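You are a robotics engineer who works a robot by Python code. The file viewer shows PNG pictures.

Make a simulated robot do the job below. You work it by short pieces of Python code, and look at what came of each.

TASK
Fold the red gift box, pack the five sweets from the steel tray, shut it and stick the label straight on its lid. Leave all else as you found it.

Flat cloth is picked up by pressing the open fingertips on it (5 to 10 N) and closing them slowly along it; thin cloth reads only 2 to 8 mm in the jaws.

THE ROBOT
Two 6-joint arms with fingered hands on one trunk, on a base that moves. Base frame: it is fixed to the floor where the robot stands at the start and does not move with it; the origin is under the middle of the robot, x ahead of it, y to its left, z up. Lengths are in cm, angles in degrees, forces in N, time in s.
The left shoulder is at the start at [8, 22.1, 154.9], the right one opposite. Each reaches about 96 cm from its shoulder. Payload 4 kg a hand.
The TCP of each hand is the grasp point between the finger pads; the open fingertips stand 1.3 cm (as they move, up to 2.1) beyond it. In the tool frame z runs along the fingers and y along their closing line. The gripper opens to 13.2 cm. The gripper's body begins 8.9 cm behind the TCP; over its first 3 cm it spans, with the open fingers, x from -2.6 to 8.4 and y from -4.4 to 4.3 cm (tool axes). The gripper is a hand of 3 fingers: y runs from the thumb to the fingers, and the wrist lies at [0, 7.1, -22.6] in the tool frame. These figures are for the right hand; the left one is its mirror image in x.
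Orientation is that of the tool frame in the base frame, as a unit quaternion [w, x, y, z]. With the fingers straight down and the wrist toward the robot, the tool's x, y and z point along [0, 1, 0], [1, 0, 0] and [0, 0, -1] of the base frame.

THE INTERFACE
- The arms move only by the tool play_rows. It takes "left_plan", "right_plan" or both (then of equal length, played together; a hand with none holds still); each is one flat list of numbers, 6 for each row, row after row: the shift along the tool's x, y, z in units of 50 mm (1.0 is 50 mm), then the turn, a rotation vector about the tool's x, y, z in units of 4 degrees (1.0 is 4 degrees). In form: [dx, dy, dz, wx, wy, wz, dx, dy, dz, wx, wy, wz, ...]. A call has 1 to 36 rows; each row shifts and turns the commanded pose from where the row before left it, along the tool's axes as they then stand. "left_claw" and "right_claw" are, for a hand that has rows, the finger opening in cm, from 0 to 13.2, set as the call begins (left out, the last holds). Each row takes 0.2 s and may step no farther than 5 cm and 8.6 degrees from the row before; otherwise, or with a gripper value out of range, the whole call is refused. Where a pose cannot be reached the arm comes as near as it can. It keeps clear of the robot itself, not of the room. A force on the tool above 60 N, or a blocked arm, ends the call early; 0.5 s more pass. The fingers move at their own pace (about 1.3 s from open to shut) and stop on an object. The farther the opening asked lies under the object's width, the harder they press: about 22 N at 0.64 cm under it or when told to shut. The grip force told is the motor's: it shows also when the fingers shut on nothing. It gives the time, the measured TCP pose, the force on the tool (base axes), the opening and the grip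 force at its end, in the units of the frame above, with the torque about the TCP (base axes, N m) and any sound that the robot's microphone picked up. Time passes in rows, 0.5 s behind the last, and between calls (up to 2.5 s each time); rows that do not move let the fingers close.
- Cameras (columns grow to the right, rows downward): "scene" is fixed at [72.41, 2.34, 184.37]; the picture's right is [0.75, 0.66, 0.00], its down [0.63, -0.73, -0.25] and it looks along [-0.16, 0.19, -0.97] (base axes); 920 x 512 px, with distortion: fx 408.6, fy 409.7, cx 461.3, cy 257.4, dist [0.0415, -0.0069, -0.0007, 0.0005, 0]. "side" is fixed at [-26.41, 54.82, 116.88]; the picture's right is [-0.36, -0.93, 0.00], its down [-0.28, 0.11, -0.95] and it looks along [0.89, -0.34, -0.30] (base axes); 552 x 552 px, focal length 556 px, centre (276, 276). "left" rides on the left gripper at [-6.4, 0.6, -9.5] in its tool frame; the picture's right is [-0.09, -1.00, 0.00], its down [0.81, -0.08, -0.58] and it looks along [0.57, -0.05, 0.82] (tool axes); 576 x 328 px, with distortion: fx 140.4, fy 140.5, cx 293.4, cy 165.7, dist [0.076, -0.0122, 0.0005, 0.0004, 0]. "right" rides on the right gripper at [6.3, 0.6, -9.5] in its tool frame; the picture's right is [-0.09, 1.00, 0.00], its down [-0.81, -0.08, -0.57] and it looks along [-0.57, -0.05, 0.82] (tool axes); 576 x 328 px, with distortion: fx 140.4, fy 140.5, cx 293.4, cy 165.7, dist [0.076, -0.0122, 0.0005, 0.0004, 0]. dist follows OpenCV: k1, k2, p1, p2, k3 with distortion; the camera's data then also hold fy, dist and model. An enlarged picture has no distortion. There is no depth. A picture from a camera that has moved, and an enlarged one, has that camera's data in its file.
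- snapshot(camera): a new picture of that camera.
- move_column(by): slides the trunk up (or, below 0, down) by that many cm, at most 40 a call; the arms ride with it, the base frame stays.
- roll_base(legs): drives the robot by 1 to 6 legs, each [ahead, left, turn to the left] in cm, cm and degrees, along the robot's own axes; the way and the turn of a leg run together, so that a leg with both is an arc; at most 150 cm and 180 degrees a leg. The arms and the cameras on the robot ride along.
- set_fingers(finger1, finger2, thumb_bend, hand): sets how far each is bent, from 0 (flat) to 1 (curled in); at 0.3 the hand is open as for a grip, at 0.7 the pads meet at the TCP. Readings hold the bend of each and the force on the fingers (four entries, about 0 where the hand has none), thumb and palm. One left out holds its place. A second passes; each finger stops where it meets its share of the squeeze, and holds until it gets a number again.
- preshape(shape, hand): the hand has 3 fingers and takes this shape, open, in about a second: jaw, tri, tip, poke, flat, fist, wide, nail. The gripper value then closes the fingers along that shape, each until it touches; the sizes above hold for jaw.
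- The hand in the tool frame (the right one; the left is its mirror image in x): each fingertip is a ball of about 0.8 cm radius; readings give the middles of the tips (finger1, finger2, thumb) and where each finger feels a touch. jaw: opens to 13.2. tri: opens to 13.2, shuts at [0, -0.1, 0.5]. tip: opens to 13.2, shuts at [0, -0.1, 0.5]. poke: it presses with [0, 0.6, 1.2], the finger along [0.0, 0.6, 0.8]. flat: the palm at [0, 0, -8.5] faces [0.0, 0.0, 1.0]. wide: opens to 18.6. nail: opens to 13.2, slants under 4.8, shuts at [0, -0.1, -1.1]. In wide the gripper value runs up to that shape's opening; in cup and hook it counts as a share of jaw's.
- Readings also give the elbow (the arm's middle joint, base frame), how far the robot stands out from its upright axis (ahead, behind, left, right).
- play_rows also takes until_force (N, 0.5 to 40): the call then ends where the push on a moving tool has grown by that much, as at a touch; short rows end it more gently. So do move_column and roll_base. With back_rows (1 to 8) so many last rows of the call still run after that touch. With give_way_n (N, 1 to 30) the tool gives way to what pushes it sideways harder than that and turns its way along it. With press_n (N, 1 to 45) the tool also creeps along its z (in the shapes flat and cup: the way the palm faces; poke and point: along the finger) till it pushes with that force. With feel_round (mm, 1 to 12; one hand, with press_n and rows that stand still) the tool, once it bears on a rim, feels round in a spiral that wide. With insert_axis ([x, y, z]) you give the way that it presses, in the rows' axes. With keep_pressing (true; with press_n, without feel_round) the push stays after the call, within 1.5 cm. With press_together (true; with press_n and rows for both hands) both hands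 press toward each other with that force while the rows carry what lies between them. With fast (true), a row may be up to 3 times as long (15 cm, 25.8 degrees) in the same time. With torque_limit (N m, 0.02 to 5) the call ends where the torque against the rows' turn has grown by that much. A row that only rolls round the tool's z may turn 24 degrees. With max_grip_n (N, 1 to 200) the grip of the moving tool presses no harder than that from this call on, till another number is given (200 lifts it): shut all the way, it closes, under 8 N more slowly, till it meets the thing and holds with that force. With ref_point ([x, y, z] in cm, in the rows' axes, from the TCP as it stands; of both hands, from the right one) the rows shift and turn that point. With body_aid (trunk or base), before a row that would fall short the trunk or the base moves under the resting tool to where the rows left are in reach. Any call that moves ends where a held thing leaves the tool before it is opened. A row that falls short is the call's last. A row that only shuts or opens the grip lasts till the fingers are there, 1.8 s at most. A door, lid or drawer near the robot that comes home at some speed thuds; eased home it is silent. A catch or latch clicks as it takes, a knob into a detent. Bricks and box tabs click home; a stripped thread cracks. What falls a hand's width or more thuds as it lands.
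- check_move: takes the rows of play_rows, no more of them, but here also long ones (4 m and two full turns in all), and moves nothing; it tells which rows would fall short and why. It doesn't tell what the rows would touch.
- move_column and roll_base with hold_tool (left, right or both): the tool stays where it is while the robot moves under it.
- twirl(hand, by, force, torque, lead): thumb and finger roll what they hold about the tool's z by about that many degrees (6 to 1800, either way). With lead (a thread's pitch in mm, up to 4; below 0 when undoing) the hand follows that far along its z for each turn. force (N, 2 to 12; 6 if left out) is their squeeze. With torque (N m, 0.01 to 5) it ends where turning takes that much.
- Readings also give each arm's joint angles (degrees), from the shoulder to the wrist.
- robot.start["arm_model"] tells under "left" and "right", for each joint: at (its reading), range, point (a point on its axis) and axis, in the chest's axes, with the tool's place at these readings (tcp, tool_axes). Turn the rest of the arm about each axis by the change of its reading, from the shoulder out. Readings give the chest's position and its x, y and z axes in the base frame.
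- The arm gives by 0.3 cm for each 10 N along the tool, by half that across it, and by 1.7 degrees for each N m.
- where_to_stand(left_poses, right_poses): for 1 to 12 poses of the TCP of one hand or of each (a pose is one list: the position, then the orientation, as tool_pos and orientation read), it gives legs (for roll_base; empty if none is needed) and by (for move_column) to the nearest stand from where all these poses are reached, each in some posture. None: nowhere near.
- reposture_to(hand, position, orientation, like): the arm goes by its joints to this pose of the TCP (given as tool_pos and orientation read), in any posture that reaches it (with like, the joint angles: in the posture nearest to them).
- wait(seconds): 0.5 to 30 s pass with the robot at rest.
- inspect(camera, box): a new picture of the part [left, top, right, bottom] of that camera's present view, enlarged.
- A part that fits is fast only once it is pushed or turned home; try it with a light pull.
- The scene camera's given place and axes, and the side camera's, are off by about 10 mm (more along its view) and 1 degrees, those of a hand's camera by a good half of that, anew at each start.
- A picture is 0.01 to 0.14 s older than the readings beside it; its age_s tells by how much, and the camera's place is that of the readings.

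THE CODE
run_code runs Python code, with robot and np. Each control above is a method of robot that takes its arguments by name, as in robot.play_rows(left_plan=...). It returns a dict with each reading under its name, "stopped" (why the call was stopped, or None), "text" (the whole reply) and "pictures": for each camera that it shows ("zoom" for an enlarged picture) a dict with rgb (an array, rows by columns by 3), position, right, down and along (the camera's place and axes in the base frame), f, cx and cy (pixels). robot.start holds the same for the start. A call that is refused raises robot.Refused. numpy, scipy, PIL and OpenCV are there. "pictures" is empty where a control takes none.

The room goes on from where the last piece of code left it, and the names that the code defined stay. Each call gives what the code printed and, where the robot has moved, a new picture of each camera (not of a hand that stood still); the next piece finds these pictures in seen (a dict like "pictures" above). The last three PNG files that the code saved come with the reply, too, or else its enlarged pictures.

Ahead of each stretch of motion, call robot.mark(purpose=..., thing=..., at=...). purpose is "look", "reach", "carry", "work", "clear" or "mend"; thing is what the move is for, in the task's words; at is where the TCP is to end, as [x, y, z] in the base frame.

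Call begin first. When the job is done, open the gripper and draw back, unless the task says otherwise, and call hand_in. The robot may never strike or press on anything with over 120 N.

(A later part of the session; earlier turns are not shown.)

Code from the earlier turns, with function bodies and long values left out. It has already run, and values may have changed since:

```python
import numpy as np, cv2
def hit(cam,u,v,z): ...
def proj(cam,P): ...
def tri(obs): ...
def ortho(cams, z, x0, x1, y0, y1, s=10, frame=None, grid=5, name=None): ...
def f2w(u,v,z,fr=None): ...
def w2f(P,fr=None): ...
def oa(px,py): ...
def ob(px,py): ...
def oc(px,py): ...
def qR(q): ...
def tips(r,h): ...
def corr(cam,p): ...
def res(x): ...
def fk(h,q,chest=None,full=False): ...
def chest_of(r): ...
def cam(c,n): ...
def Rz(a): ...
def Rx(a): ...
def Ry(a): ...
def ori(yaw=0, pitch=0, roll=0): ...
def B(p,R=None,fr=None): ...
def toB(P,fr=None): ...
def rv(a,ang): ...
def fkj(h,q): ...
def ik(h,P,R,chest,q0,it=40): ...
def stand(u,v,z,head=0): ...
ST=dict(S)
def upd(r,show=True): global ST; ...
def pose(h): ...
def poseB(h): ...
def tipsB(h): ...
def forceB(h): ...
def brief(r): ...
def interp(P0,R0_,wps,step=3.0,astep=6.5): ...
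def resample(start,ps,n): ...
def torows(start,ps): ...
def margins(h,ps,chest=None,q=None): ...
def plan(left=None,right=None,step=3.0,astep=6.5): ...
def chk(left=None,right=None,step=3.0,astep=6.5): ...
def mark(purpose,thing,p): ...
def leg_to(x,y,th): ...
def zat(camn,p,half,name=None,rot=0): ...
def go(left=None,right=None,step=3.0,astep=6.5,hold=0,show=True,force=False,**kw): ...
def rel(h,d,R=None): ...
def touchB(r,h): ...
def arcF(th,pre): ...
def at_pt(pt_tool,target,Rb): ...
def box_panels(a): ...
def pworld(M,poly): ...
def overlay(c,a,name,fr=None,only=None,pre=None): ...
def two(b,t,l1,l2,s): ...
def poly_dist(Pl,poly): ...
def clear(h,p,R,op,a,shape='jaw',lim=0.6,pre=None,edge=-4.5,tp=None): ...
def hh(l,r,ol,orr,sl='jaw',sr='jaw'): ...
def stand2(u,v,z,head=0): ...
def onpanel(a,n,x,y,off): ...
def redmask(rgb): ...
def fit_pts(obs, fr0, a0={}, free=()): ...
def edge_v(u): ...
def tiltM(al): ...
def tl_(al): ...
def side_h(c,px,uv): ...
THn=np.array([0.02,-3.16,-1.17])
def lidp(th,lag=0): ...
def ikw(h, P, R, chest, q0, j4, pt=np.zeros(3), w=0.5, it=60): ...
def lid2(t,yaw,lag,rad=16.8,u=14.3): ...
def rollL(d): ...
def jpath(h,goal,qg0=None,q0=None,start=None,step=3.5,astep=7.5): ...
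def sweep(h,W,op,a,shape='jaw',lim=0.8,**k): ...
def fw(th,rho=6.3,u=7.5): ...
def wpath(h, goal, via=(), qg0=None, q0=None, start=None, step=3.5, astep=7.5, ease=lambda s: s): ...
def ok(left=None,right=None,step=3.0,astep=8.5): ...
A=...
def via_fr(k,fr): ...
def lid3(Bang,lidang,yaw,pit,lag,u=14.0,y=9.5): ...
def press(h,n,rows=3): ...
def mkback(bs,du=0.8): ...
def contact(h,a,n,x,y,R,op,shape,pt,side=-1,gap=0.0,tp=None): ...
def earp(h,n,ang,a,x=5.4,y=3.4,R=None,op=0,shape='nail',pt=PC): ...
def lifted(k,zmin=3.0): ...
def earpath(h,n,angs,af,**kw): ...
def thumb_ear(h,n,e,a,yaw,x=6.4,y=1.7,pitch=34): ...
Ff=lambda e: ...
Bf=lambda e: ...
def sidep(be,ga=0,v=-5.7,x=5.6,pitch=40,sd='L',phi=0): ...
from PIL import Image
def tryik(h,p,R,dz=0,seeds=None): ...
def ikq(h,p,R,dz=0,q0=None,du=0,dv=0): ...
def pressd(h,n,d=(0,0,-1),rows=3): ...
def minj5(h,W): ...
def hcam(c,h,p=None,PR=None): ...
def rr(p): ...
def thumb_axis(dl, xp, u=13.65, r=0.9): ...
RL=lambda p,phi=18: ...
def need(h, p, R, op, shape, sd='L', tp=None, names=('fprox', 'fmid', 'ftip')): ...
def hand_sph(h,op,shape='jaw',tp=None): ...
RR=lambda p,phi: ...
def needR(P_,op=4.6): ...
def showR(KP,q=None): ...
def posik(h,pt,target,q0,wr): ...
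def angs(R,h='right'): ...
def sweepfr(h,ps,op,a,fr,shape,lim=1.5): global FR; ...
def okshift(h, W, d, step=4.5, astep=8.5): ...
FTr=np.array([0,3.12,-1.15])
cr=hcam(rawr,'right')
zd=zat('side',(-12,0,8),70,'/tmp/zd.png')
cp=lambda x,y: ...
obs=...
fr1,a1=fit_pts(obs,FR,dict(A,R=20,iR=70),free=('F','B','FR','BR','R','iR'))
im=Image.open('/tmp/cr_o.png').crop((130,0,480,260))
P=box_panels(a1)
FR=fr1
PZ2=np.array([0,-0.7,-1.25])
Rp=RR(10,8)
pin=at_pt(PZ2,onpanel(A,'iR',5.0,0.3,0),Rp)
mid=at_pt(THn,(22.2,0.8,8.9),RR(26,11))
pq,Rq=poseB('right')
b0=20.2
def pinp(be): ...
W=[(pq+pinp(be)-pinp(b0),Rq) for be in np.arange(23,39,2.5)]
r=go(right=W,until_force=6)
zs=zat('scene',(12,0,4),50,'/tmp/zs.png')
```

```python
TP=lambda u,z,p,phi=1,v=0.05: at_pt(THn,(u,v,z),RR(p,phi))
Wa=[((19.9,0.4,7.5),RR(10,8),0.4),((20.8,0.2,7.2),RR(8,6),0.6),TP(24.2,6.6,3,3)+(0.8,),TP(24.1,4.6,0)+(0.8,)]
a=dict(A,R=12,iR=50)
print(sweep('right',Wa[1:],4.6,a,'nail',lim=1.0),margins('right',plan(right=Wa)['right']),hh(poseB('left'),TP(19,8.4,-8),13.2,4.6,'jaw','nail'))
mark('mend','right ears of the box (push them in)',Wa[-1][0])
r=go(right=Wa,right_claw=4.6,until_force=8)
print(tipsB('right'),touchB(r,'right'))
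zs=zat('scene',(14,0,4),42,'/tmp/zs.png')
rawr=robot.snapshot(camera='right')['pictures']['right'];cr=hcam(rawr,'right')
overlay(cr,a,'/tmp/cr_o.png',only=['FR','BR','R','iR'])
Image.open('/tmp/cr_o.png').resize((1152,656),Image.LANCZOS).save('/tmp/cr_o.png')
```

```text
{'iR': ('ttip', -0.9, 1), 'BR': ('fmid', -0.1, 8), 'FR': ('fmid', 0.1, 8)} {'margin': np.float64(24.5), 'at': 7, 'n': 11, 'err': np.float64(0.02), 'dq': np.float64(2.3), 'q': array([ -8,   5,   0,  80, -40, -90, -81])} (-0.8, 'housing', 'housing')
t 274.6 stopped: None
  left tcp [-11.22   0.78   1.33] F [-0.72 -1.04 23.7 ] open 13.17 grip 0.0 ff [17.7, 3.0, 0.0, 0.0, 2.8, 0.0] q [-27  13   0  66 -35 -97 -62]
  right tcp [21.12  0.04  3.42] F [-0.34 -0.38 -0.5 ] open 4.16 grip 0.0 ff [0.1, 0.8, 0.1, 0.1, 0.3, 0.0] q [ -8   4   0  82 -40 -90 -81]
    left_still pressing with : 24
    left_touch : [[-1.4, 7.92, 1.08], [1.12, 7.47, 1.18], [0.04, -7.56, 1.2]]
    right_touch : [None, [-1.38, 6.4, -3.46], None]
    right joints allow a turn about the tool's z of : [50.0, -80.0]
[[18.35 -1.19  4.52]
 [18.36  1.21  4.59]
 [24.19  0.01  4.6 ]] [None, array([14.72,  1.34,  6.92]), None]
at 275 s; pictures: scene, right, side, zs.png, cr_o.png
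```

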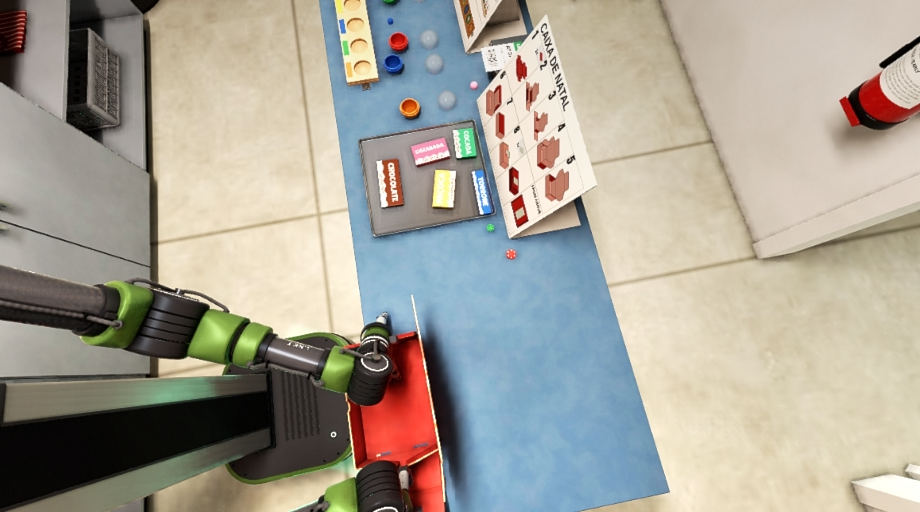

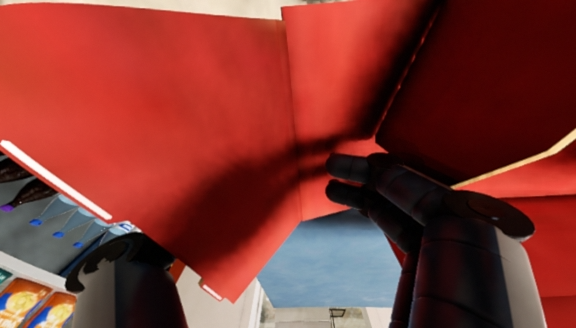

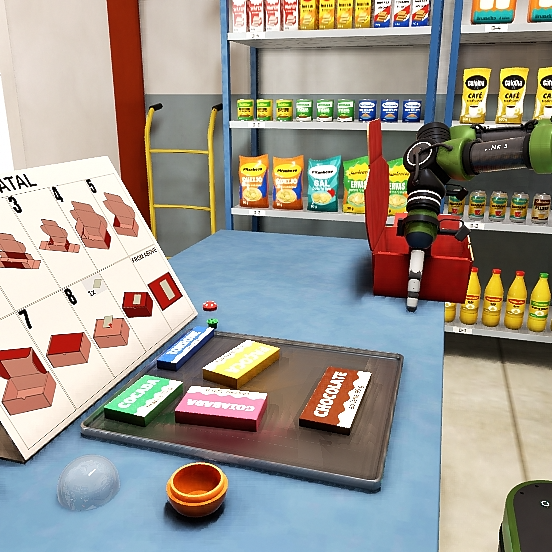

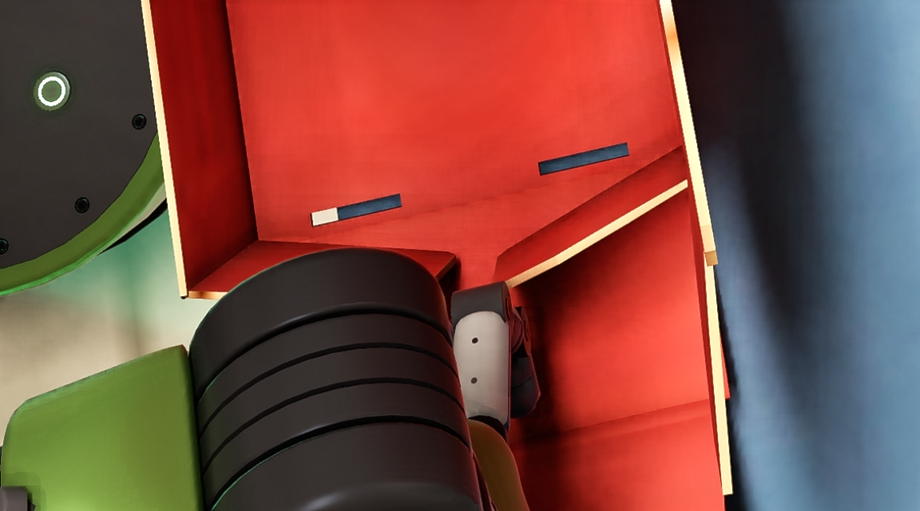

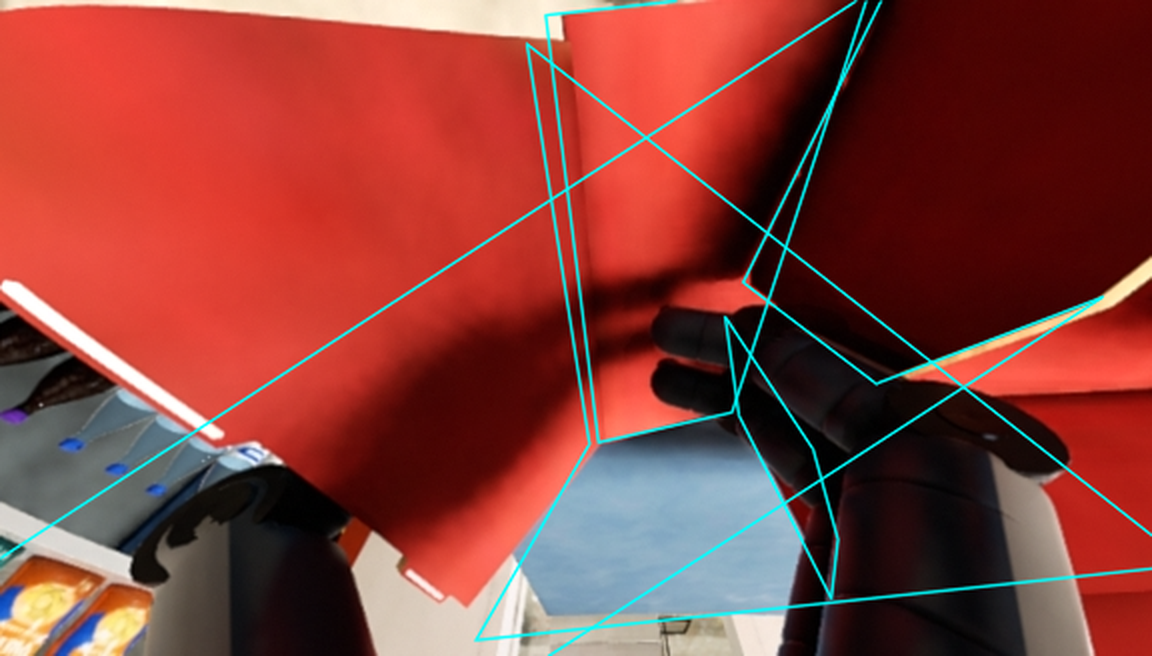

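```python
Wb=[TP(22.8,4.1,0),TP(21.7,3.9,0),TP(21.1,4.9,0),TP(20.4,6.1,1),TP(19.5,7.3,3),TP(18.6,8.3,6)]
print(ok(right=Wb))
mark('work','right side wall of the box (fold it up)',Wb[-1][0])
r=go(right=Wb,step=0.7,until_force=8)
print(tipsB('right'),touchB(r,'right'))
zs=zat('scene',(12,0,4),50,'/tmp/zs.png')
```

```text
(True, 'every row is in reach')
t 276.8 stopped: stopped in row 6 (right hand): the force on the tool changed by as much as was asked; the commanded pose now lies on the row's line, as far along as the tool got
  left tcp [-11.23   0.78   1.34] F [-2.39 -1.31 23.  ] open 13.19 grip 0.0 ff [17.6, 3.5, 0.0, 0.0, 2.4, 0.0] q [-27  13   0  66 -35 -97 -62]
  right tcp [19.15  0.25  3.03] F [3.58 0.08 2.2 ] open 4.53 grip 0.1 ff [0.1, 0.2, 0.1, 0.1, 2.9, 0.0] q [-10   5   0  80 -40 -92 -78]
    left_still pressing with : 24
    left_touch : [[-1.4, 7.86, 1.12], [1.12, 7.36, 1.11], [0.0, -7.51, 1.21]]
    right_touch : [None, None, [0.01, -2.38, -1.35]]
    right joints allow a turn about the tool's z of : [50.0, -80.0]
    stopped in row 6 (right hand) : the force on the tool changed by as much as was asked; the commanded pose now lies on the row's line, as far along as the tool got
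[[16.02 -1.    4.09]
 [16.05  1.45  4.15]
 [22.22  0.19  4.24]] [None, None, array([21.52,  0.19,  4.39])]
at 277 s; pictures: scene, right, side, zs.png
```

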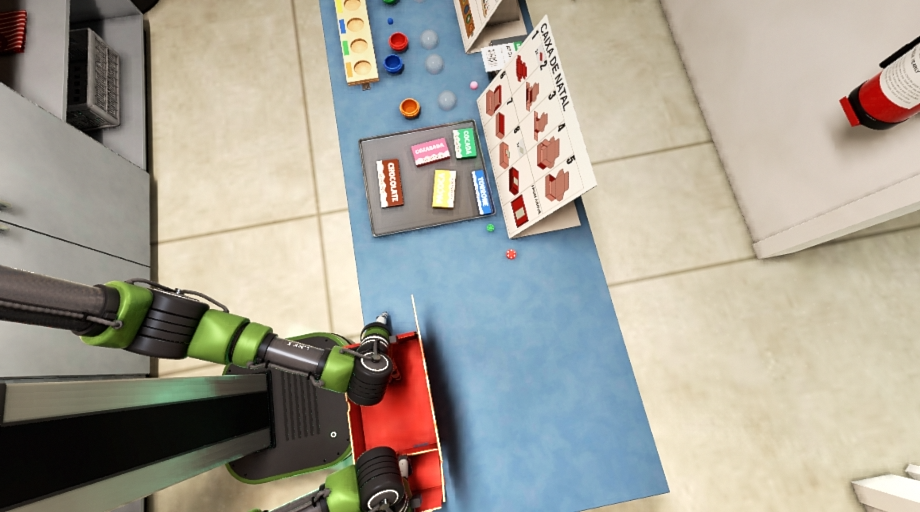

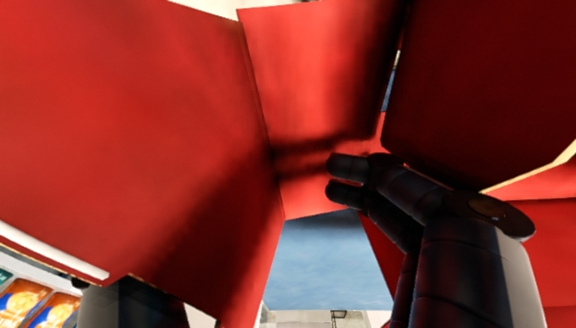

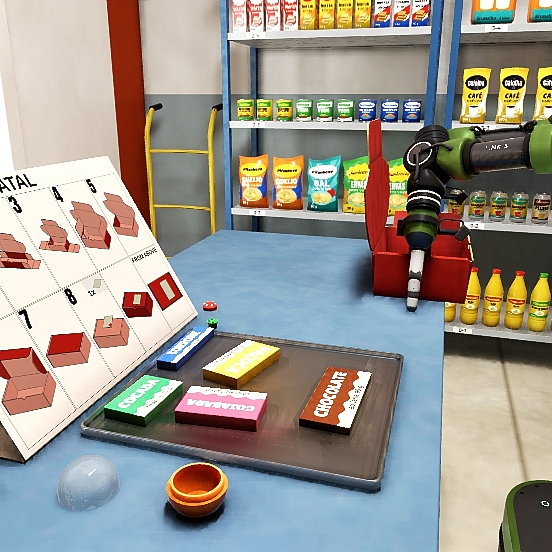

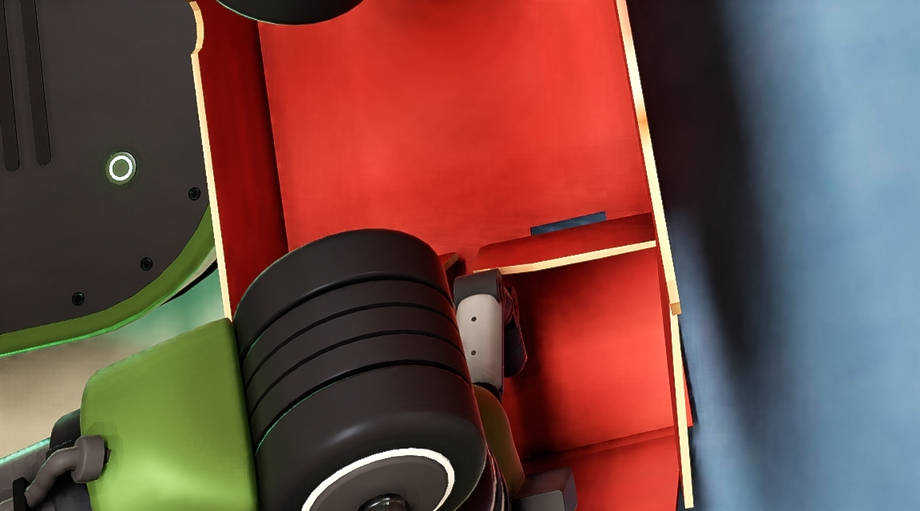

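```python
t0=tipsB('right')[2];r0=np.hypot(t0[0]-12.6,t0[2]-0.125);a0=np.degrees(np.arctan2(t0[2]-0.125,t0[0]-12.6));print(r0,a0)
def tarc(da,dr,p): return TP(12.6+(r0+dr)*np.cos(np.radians(a0+da)),0.125+(r0+dr)*np.sin(np.radians(a0+da)),p)
Wb=[tarc(4,-0.1,-1),tarc(8,-0.15,-2),tarc(12,-0.2,-3.5),tarc(17,-0.2,-5),tarc(22,-0.2,-5),tarc(27,-0.15,-3),tarc(33,-0.1,1),tarc(39,0,6)]
print(ok(right=Wb),[hh(poseB('left'),w,13.2,4.6,'jaw','nail')[0] for w in Wb])
mark('work','right side wall of the box (fold it up)',Wb[-1][0])
r=go(right=Wb,step=1.0,until_force=7)
print(tipsB('right'),touchB(r,'right'))
zs=zat('scene',(12,0,4),50,'/tmp/zs.png')
```

```text
10.457443560130905 23.14667504440846
(True, 'every row is in reach') [3.9, 3.2, 2.3, 1.3, 0.9, 1.3, 2.5, 4.0]
t 280.4 stopped: None
  left tcp [-11.22   0.78   1.33] F [-0.65 -1.62 24.4 ] open 13.19 grip 0.0 ff [16.5, 4.5, 0.0, 0.1, 2.7, 0.0] q [-27  13   0  66 -35 -97 -62]
  right tcp [14.2  -0.    8.53] F [2.11 1.35 1.4 ] open 4.54 grip 0.2 ff [0.0, 0.0, 0.1, 0.0, 2.6, 0.0] q [ -14    4    0   91  -34 -101  -81]
    left_still pressing with : 24
    left_touch : [[-1.36, 7.87, 1.18], [1.13, 7.39, 1.14], [0.08, -7.51, 1.21]]
    right_touch : [None, None, [0.01, -2.44, -0.78]]
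    right joints allow a turn about the tool's z of : [20.0, -80.0]
[[11.21 -1.27  9.93]
 [11.23  1.18  9.97]
 [17.54  0.04  9.38]] [None, None, array([16.71, -0.02,  9.05])]
at 280 s; pictures: scene, right, side, zs.png
```

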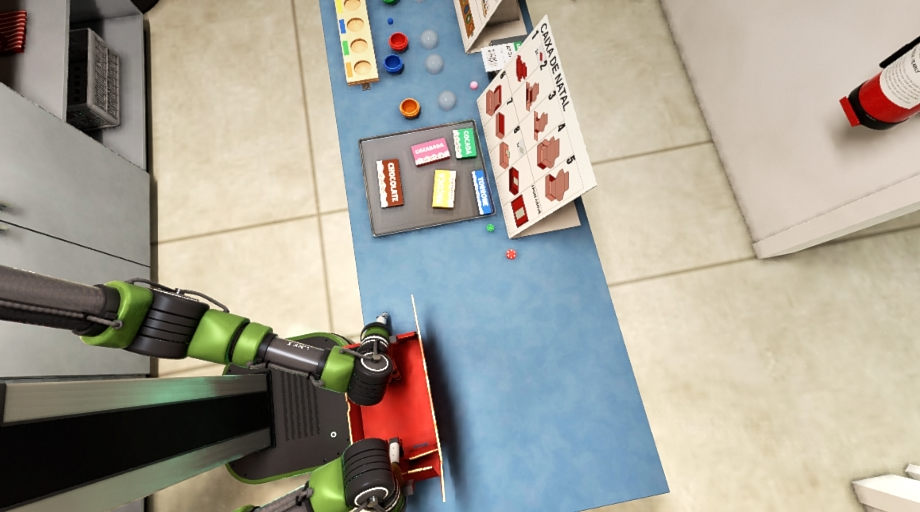

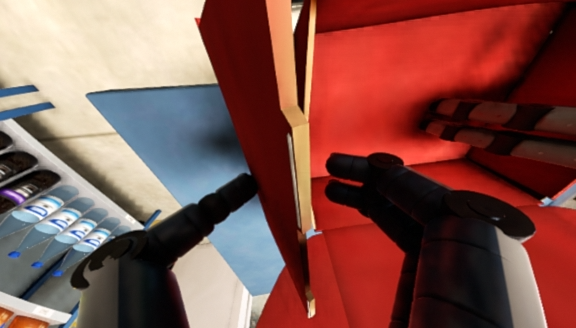

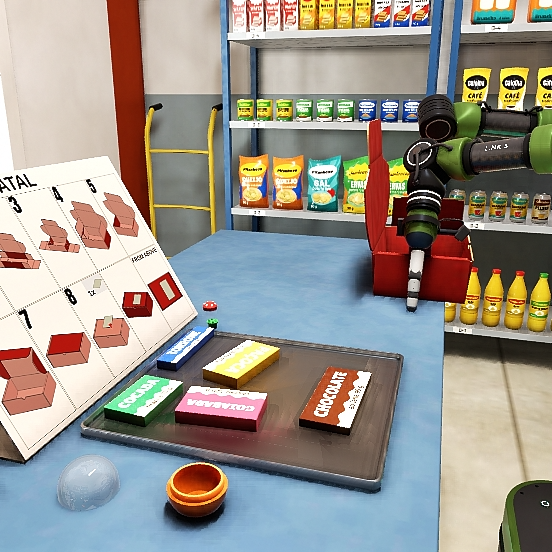

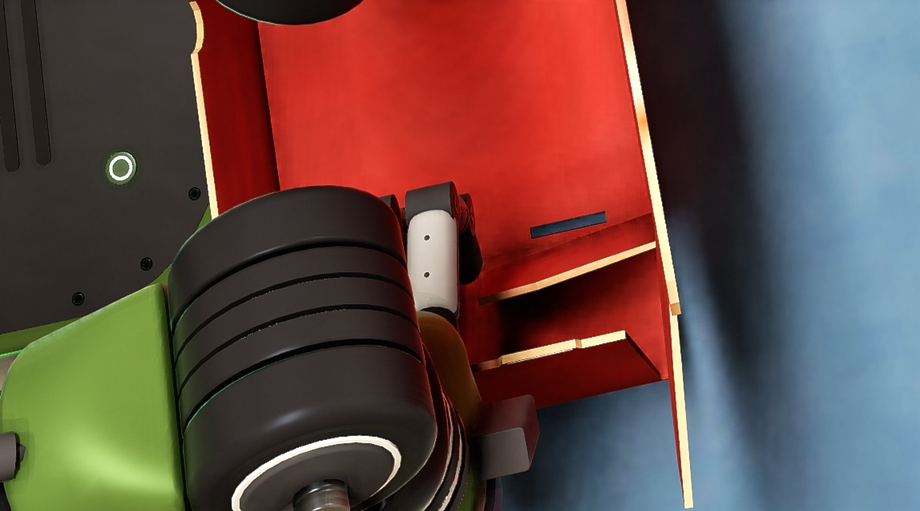

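```python
TH75=np.array([0,-4.6,-0.45])
def t75(u,z,p,phi=4): return at_pt(TH75,(u,0.05,z),RR(p,phi))
def a75(da,p,dr=0,phi=4): return t75(12.6+(r0+dr)*np.cos(np.radians(a0+da)),0.125+(r0+dr)*np.sin(np.radians(a0+da)),p,phi)
Wc=[a75(41,10),a75(48,15),a75(56,21),a75(64,26),a75(71,30)]
print([hh(poseB('left'),w,13.2,7.5,'jaw','jaw')[0] for w in Wc])
for w,be in zip(Wc,(55,62,70,78,85)): print(clear('right',*w,7.5,dict(A,R=be,iR=58,FR=88,BR=88),'jaw',lim=1.0,tp=[[1.2,4.55,-.4],[-1.2,4.55,-.4],TH75]))
mark('work','right side wall of the box (fold it up)',Wc[-1][0])
r=go(right=Wc,step=1.2,right_claw=7.5,until_force=7)
print(ST['right_fingertips'],tipsB('right'),touchB(r,'right'))
zs=zat('scene',(10,0,6),50,'/tmp/zs.png')
```

```text
[4.9, 6.2, 5.9, 4.9, 4.1]
{'iR': ('ttip', -0.3)}
{'iR': ('ttip', -0.3)}
{'iR': ('ttip', -0.3)}
{'iR': ('ttip', -0.3)}
{'iR': ('ttip', -0.3)}
t 284.2 stopped: None
  left tcp [-11.23   0.78   1.34] F [-1.36  0.47 22.9 ] open 13.19 grip 0.1 ff [16.1, 4.1, 0.1, 0.0, 2.5, 0.0] q [-27  13   0  66 -35 -97 -62]
  right tcp [ 7.47  0.03 12.59] F [ 0.73 -1.96  6.5 ] open 7.44 grip 0.0 ff [0.0, 0.0, 0.1, 0.0, 5.4, 0.1] q [-10   1   0 100 -11 -99 -82]
    left_still pressing with : 24
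    left_touch : [[-1.41, 7.83, 1.1], [1.05, 7.42, 1.12], [0.0, -7.46, 1.2]]
    right_touch : [None, None, [0.53, -5.0, 1.39]]
    right joints allow a turn about the tool's z of : [30.0, -80.0]
[[1.19, 4.54, 0.5], [-1.22, 4.61, 0.63], [-0.02, -4.61, 0.5]] [[ 3.27 -1.29 14.31]
 [ 3.15  1.12 14.41]
 [11.22  0.24  9.88]] [None, None, array([11.12, -0.23,  8.88])]
at 284 s; pictures: scene, right, side, zs.png
```

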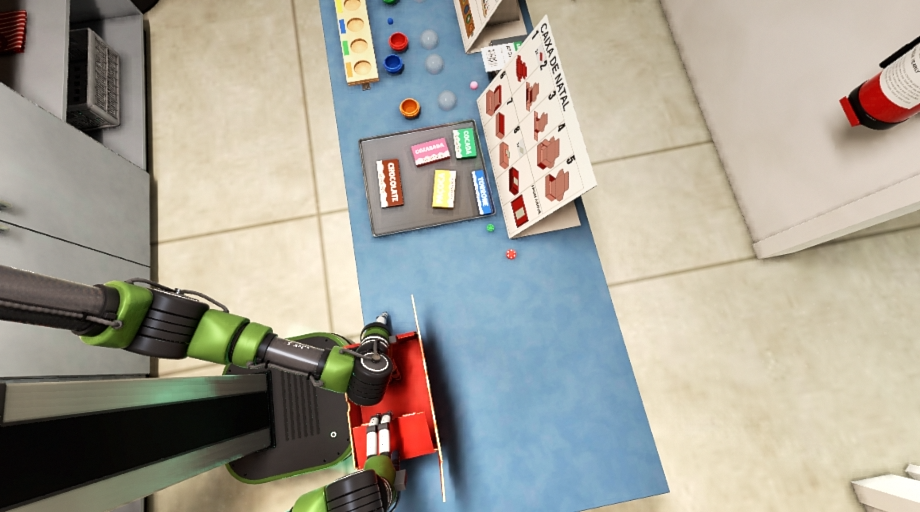

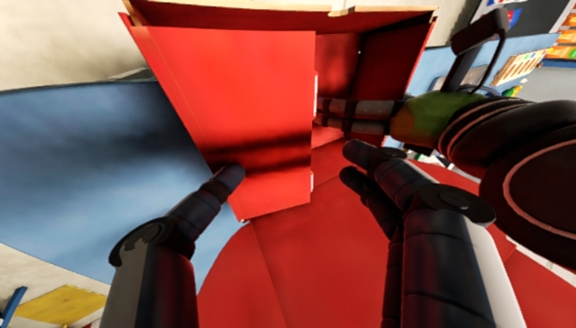

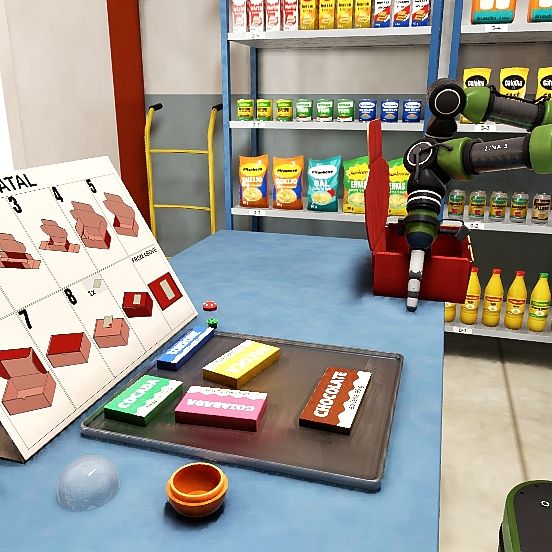

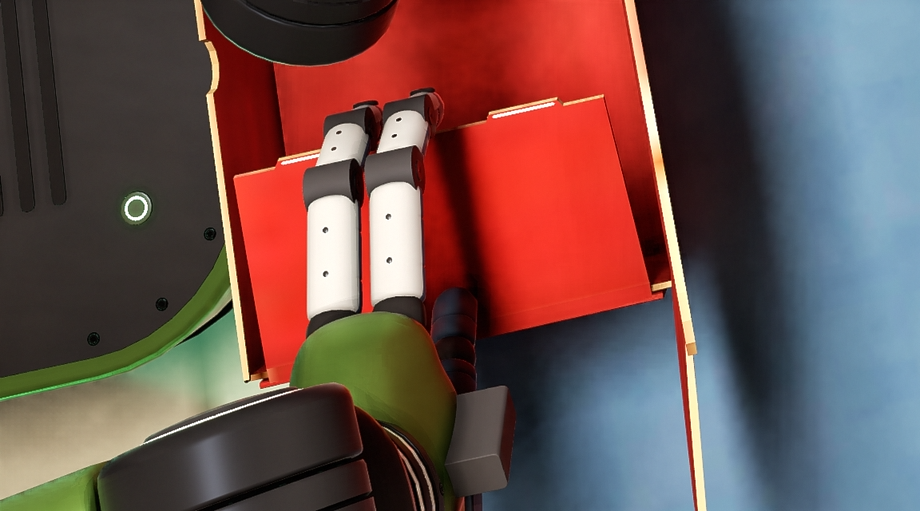

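```python
TH75=np.array([0,-4.61,0.5])
Wd=[t75(13.5,10.15,33,5),t75(18,10.4,38,7),t75(23,10.7,42,9),t75(28.6,10.6,43,10)]
tp75=ST['right_fingertips']
for be,ga in((40,45),(45,55),(42,62)): print(sweep('right',Wd[2:],7.5,dict(A,R=be,iR=ga),'jaw',lim=1.0,tp=tp75) if False else [clear('right',*w,7.5,dict(A,R=be,iR=ga),'jaw',lim=1.2,tp=tp75) for w in Wd[2:]])
mark('reach','right inner wall of the box',Wd[-1][0])
r=go(right=Wd,step=2.2)
print(tipsB('right'),touchB(r,'right'))
zs=zat('scene',(12,0,6),50,'/tmp/zs.png')
rawr=robot.snapshot(camera='right')['pictures']['right'];cr=hcam(rawr,'right')
overlay(cr,dict(A,R=42,iR=50,FR=80,BR=80),'/tmp/cr_o.png',only=['FR','BR','R','iR'])
Image.open('/tmp/cr_o.png').resize((1152,656),Image.LANCZOS).save('/tmp/cr_o.png')
```

```text
[{}, {}]
[{}, {}]
[{}, {}]
t 287.1 stopped: None
  left tcp [-11.21   0.79   1.33] F [-1.98 -0.37 23.3 ] open 13.13 grip 0.0 ff [17.8, 3.3, 0.0, 0.1, 2.3, 0.0] q [-27  13   0  66 -35 -97 -62]
  right tcp [25.54 -0.75 13.83] F [ 0.7 -0.1 -0.2] open 7.57 grip 0.1 ff [0.0, 0.1, 0.0, 0.1, 0.1, 0.0] q [  25    2    0   98    7  -93 -115]
    left_still pressing with : 24
    left_touch : [[-1.35, 7.77, 1.08], [1.13, 7.4, 1.21], [-0.03, -7.49, 1.13]]
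    right joints allow a turn about the tool's z of : [40.0, -50.0]
[[21.87 -2.38 16.32]
 [21.75  0.01 16.69]
 [28.67 -0.14 10.36]] []
at 287 s; pictures: scene, right, side, zs.png, cr_o.png
```

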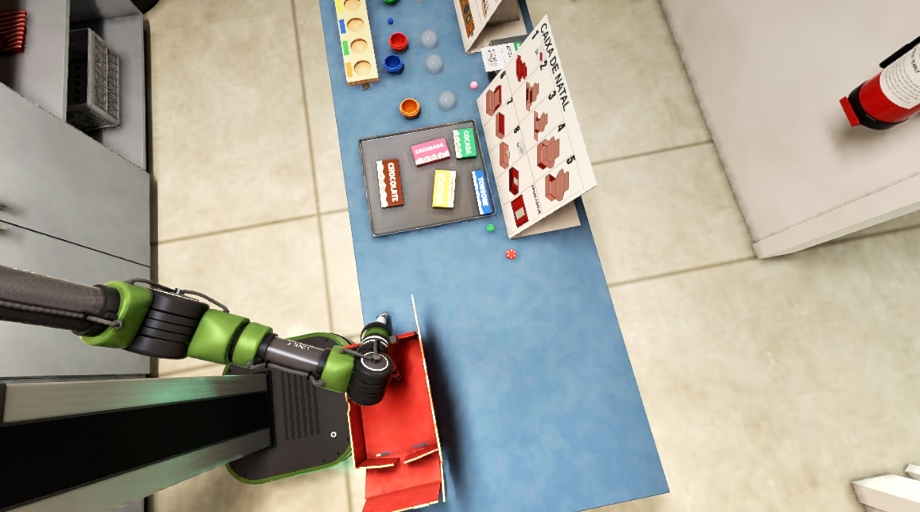

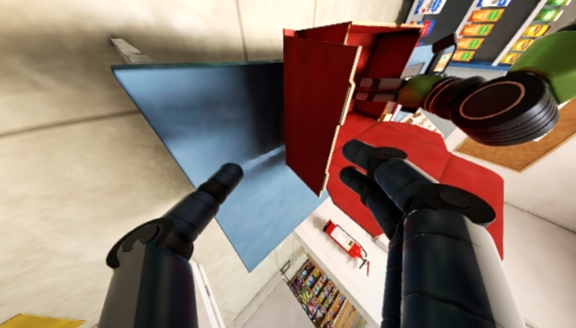

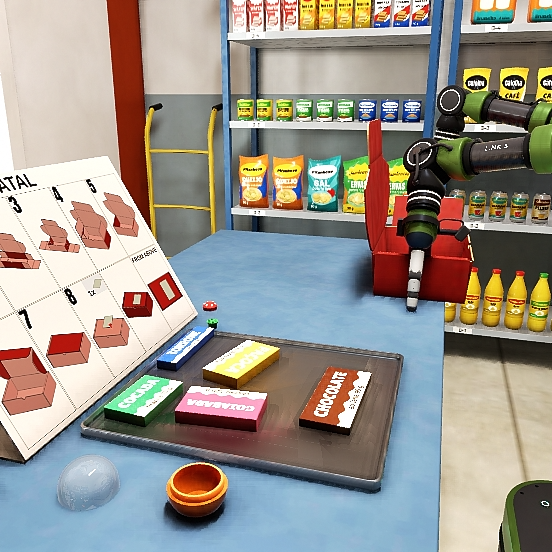

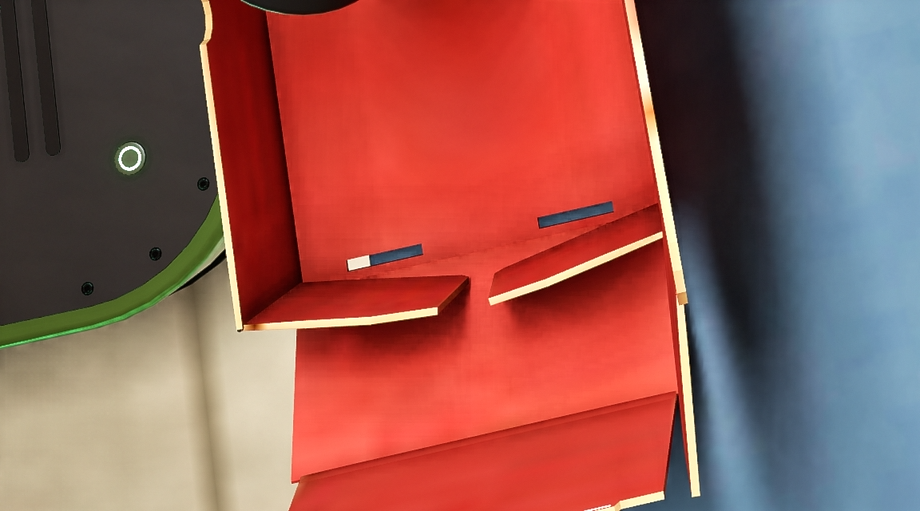

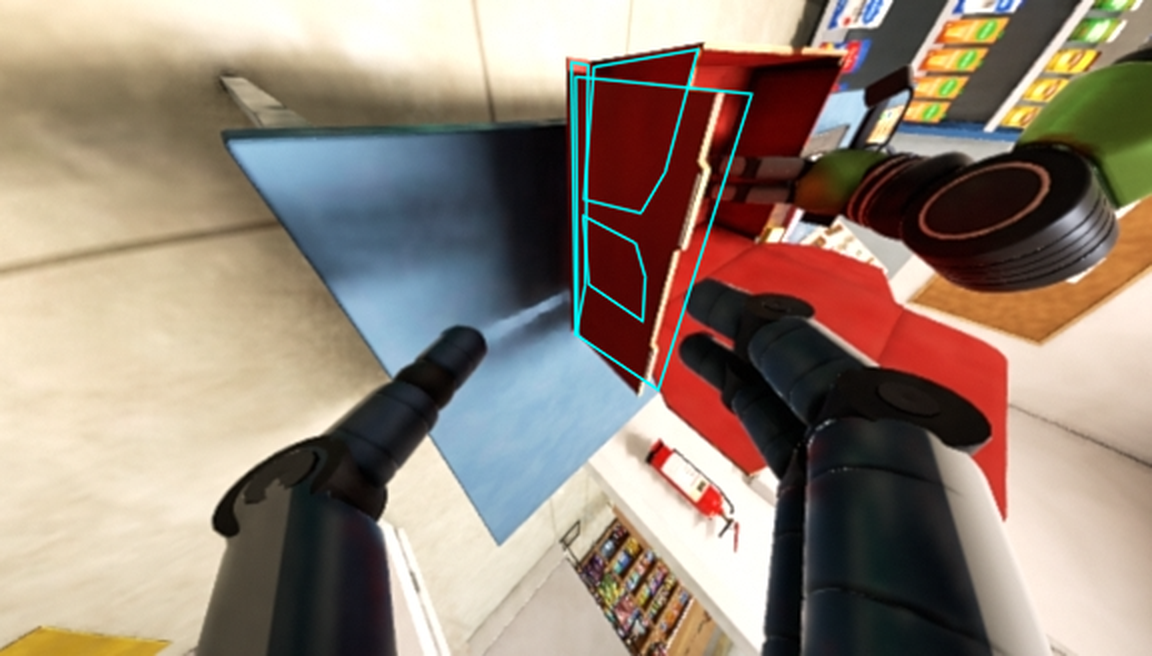

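```python
FP=lambda u,z,p,phi,v=0: at_pt(FTr,(u,v,z),RR(p,phi))
We=[FP(24.3,15,43,10,-0.5),FP(23.8,11.8,43,10),FP(22.6,10.8,43,10)]
Wf=[FP(21,11.0,42,10),FP(19,11.9,41,10),FP(16.5,12.8,39,9),FP(14,13.2,37,9),FP(12,13.2,34,8),FP(10.4,12.8,32,8),FP(9,11.9,29,7),FP(8.1,10.5,26,7),FP(7.8,9,22,6)]
print(sweep('right',We,4.6,dict(A,R=40,iR=38),'nail',lim=1.0),ok(right=We+Wf))
r=go(right=We,step=2.2,right_claw=4.6,show=False)
mark('work','right inner wall of the box (roll it over)',Wf[-1][0])
r=go(right=Wf,step=1.2,until_force=6)
print(tipsB('right'),touchB(r,'right'))
zs=zat('scene',(10,0,6),50,'/tmp/zs.png')
overlay(zs,dict(A,R=90,iR=102),'/tmp/zs_o.png',only=['base','F','B','R','iR'])
```

```text
{'iR': ('fmid', 0.1, 3)} (True, 'every row is in reach')
t 295.8 stopped: None
  left tcp [-11.26   0.79   1.33] F [-2.64 -0.49 22.8 ] open 13.16 grip 0.0 ff [17.1, 4.0, 0.0, 0.1, 2.4, 0.0] q [-27  13   0  66 -35 -97 -62]
  right tcp [10.36  0.16  6.94] F [0.16 0.62 2.2 ] open 4.59 grip 0.0 ff [2.6, 0.0, 0.0, 0.1, 0.1, 0.0] q [-10   0   0  93 -18 -90 -80]
    left_still pressing with : 24
    left_touch : [[-1.36, 7.76, 1.06], [1.04, 7.43, 1.09], [-0.04, -7.52, 1.21]]
    right_touch : [[1.54, 2.81, -0.14], None, None]
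    right joints allow a turn about the tool's z of : [50.0, -80.0]
[[ 7.93 -1.21  8.97]
 [ 7.91  1.12  9.18]
 [13.74  0.16  6.79]] [array([ 7.81, -1.49,  7.97]), None, None]
at 296 s; pictures: scene, right, side, zs.png, zs_o.png
```

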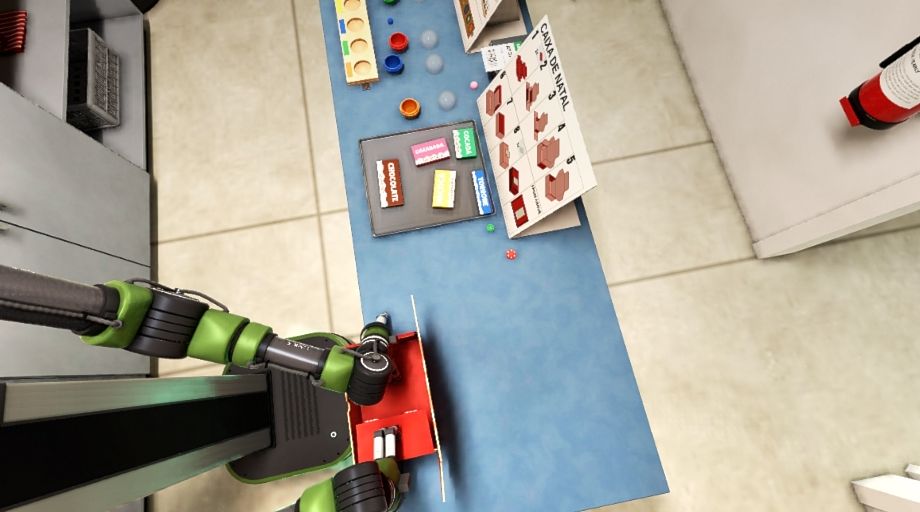

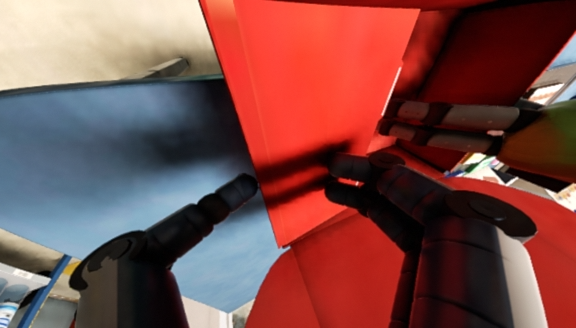

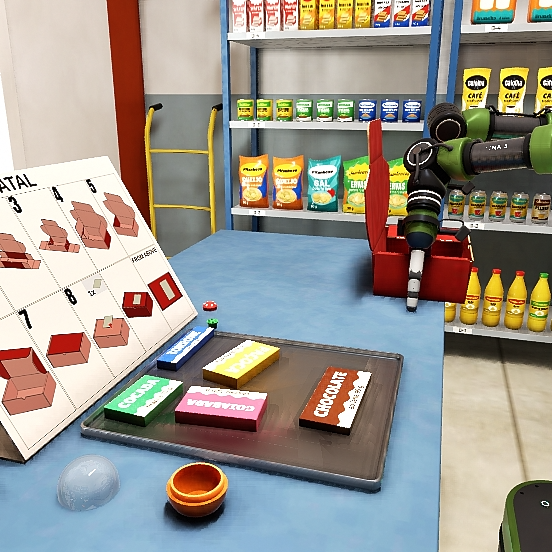

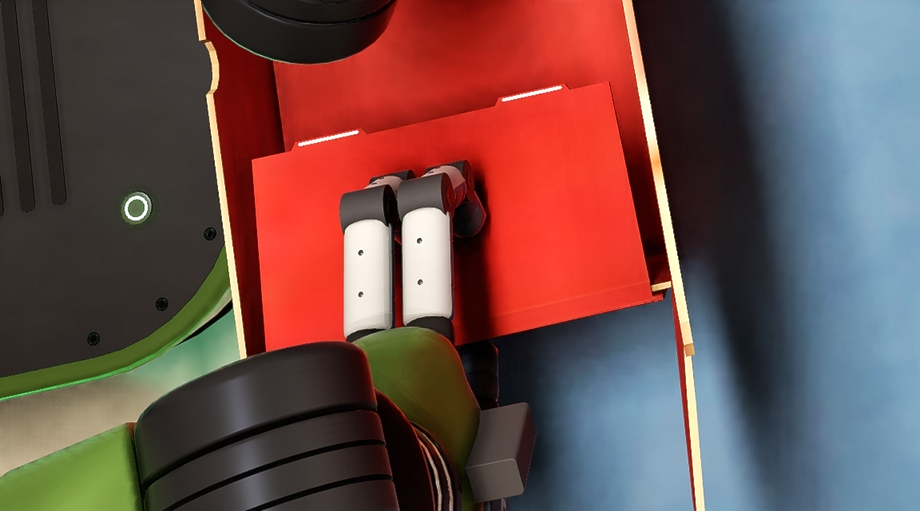

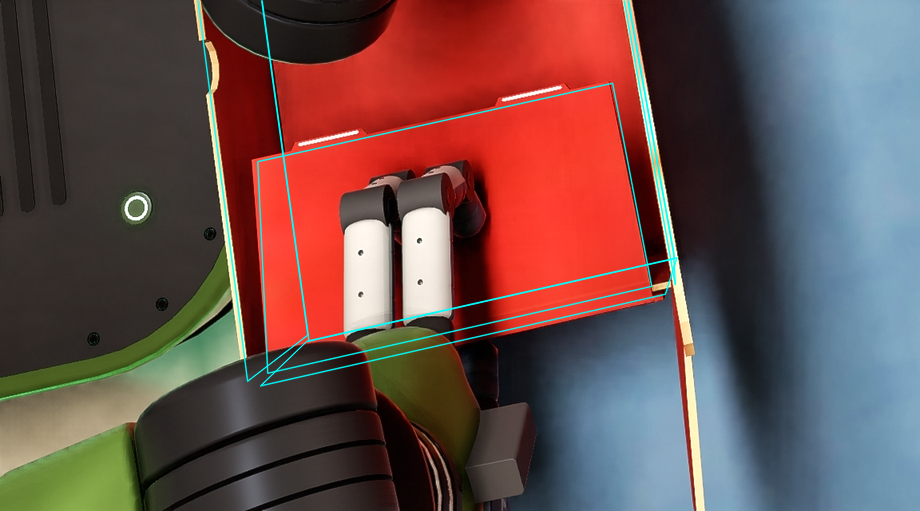

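```python
A.update(R=90,iR=100,FR=90,BR=90)
gl=at_pt(np.array([0,0,-1.2]),(-12.3,0.3,4.2),RL(9,2))
print(gl[0],clear('left',*gl,4.6,A,'nail',lim=1.0),hh(gl,FP(10.9,2.4,0,1),0.9,1.0,'nail','nail'))
mark('reach','left side wall of the box (hold it)',gl[0])
r=go(left=[rel('left',(0,0,1.2)),(gl[0]+np.array([0,0,0.3]),gl[1])],step=1.5,show=False)
r=go(left=[gl],left_claw=0,hold=5,show=False)
r=pressd('left',6,rows=3)
print(tipsB('left'),touchB(r,'left'),tipsB('right'),touchB(r,'right'))
zs=zat('scene',(0,0,6),80,'/tmp/zs.png')
overlay(zs,A,'/tmp/zs_o.png',only=['base','F','B','R','iR','L'])
```

```text
[-12.11   0.34   3.02] {} (3.8, 'housing', 'housing')
t 300.2 stopped: None
  left tcp [-12.21   0.27   2.49] F [ 0.62 -0.66  0.2 ] open 3.63 grip 0.0 ff [0.0, 0.1, 0.0, 0.1, 0.0, 0.1] q [-22   8   0  77 -29 -95 -66]
  right tcp [10.28  0.25  6.79] F [0.28 0.46 2.3 ] open 4.58 grip 0.0 ff [2.1, 0.0, 0.1, 0.0, 0.0, 0.0] q [-10   0   0  93 -18 -90 -80]
    left_mean force : [-0.17, 0.13, -0.26]
    left_still pressing with : 6
    right_mean force : [-0.47, -0.08, 2.39]
    right_touch : [[1.64, 2.66, -0.21], None, None]
    left joints allow a turn about the tool's z of : [90.0, -60.0]
[[ -9.66  -1.04   3.98]
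 [-10.12   1.37   3.93]
 [-15.16   0.27   3.28]] [] [[ 7.85 -1.12  8.82]
 [ 7.83  1.21  9.03]
 [13.66  0.25  6.64]] [array([ 7.9 , -1.5 ,  7.82]), None, None]
at 300 s; pictures: scene, left, side, zs.png, zs_o.png
```

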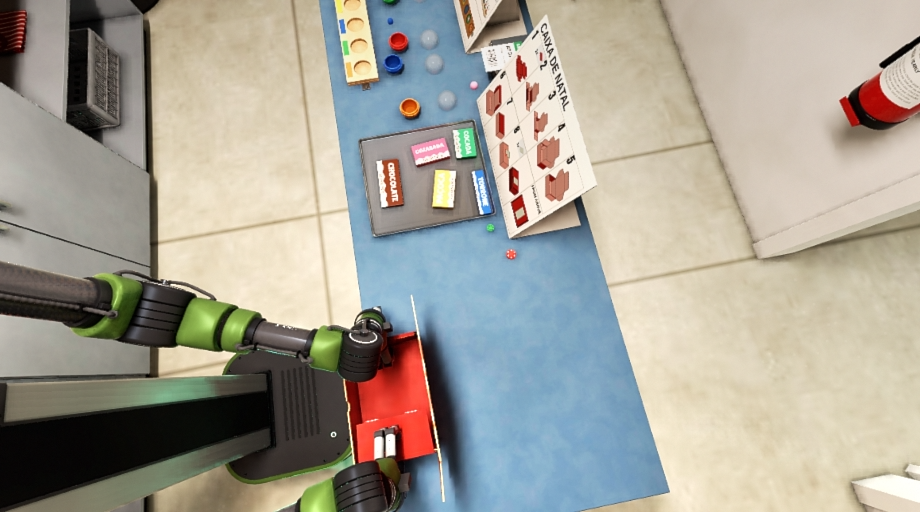

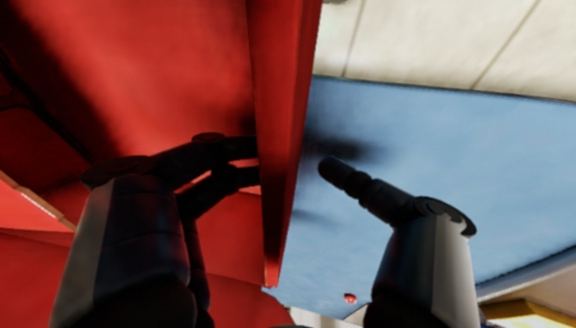

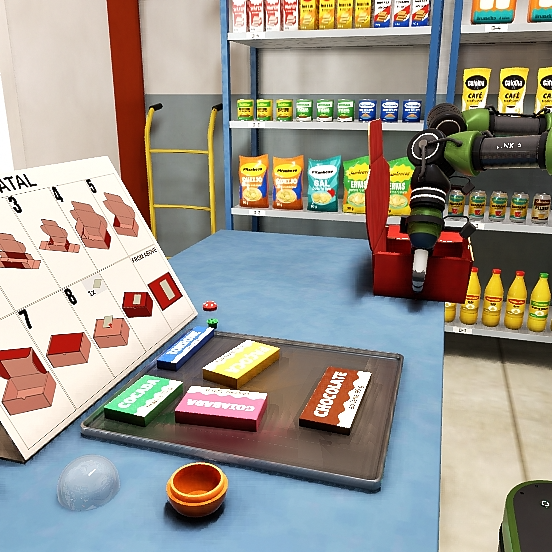

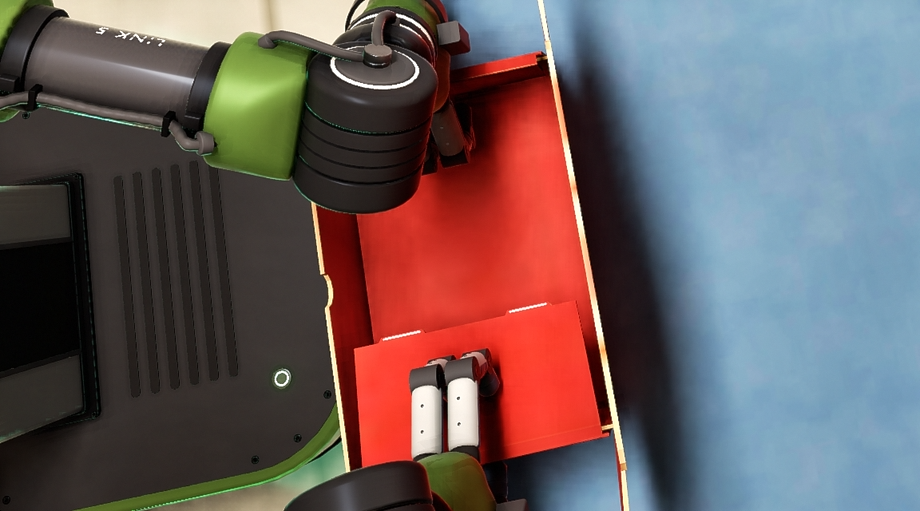

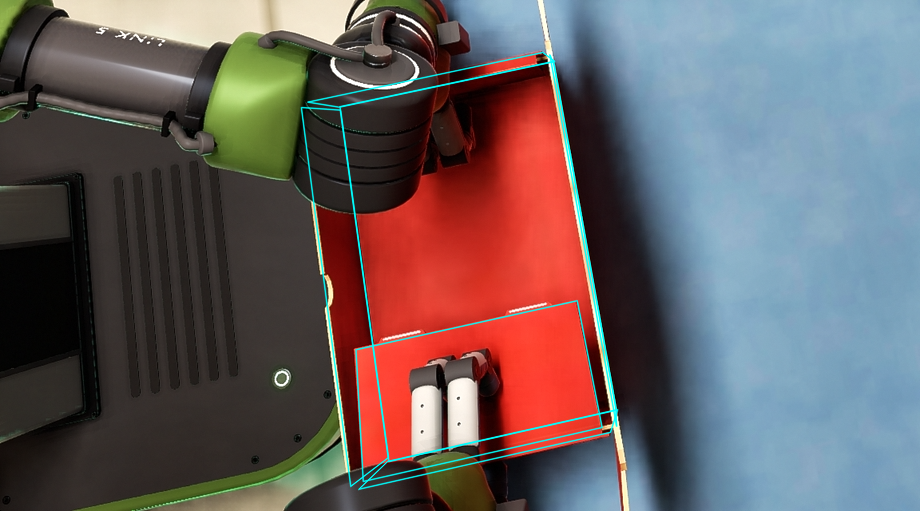

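```python
r=robot.play_rows(left_plan=[0.]*6,left_claw=0);upd(r)
r=pressd('left',6,rows=2)
print(tipsB('left'),touchB(r,'left'))
Wg=[FP(7.7,7.5,18,5),FP(7.75,6,13,4),FP(7.8,4.7,9,3)]
mark('work','right inner wall of the box (roll it over)',Wg[-1][0])
r=go(right=Wg,step=0.8,until_force=7)
print(tipsB('right'),touchB(r,'right'))
```

```text
t 302.4 stopped: None
  left tcp [-12.11   0.29   1.93] F [-0.4 -0.3 -0.3] open 0.59 grip 21.9 ff [9.3, 8.5, 0.0, 0.0, 18.5, 0.0] q [-22   8   0  76 -29 -94 -66]
  right tcp [10.26  0.26  6.78] F [ 0.1 -0.3  2.3] open 4.59 grip 0.1 ff [2.1, 0.0, 0.1, 0.0, 0.0, 0.0] q [-10   0   0  93 -18 -90 -80]
    left_mean force : [-0.22, 0.34, 0.39]
    left_touch : [[-1.23, 0.55, -1.21], [1.2, 0.54, -1.18], [0.03, -0.38, -1.19]]
    right_mean force : [-0.18, 0.1, 2.31]
    right_touch : [[1.55, 2.62, -0.22], None, None]
    left joints allow a turn about the tool's z of : [90.0, -250.0]
t 303.2 stopped: None
  left tcp [-12.16   0.24   1.88] F [-1.44 -1.09  5.9 ] open 0.65 grip 21.8 ff [11.0, 9.6, 0.0, 0.0, 21.5, 0.1] q [-22   8   0  75 -29 -94 -66]
  right tcp [10.26  0.24  6.79] F [0.02 0.64 1.4 ] open 4.59 grip 0.0 ff [1.6, 0.0, 0.0, 0.0, 0.0, 0.1] q [-10   0   0  93 -18 -90 -80]
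    left_mean force : [-0.76, 0.43, 2.52]
    left_still pressing with : 6
    left_touch : [[-1.2, 0.63, -1.23], [1.16, 0.66, -1.28], [0.09, -0.41, -1.31]]
    right_mean force : [0.13, 0.55, 1.9]
    right_touch : [[1.61, 2.7, -0.16], None, None]
    left joints allow a turn about the tool's z of : [90.0, -250.0]
[[-11.31  -1.09   3.18]
 [-11.28   1.44   3.23]
 [-13.35   0.19   3.14]] [array([-11.74,  -1.  ,   3.16]), array([-11.71,   1.36,   3.29]), array([-12.78,   0.3 ,   3.11])]
t 305.2 stopped: None
  left tcp [-12.16   0.26   1.88] F [-0.41 -1.44  8.6 ] open 0.65 grip 21.8 ff [10.8, 10.2, 0.0, 0.0, 21.1, 0.0] q [-22   8   0  75 -29 -94 -66]
  right tcp [10.62  0.07  3.15] F [-1.36  0.47  2.5 ] open 4.66 grip 0.0 ff [2.1, 0.3, 0.1, 0.0, 0.0, 0.1] q [-17   4   0  82 -30 -93 -72]
    left_still pressing with : 6
    left_touch : [[-1.22, 0.6, -1.22], [1.22, 0.61, -1.3], [0.02, -0.38, -1.35]]
    right_touch : [[1.6, 2.79, -0.24], None, None]
    right joints allow a turn about the tool's z of : [50.0, -90.0]
[[ 7.63 -1.2   4.59]
 [ 7.74  1.17  4.71]
 [13.94  0.02  3.79]] [array([ 7.9 , -1.56,  3.74]), None, None]
at 305 s; pictures: scene, right, left, side
```

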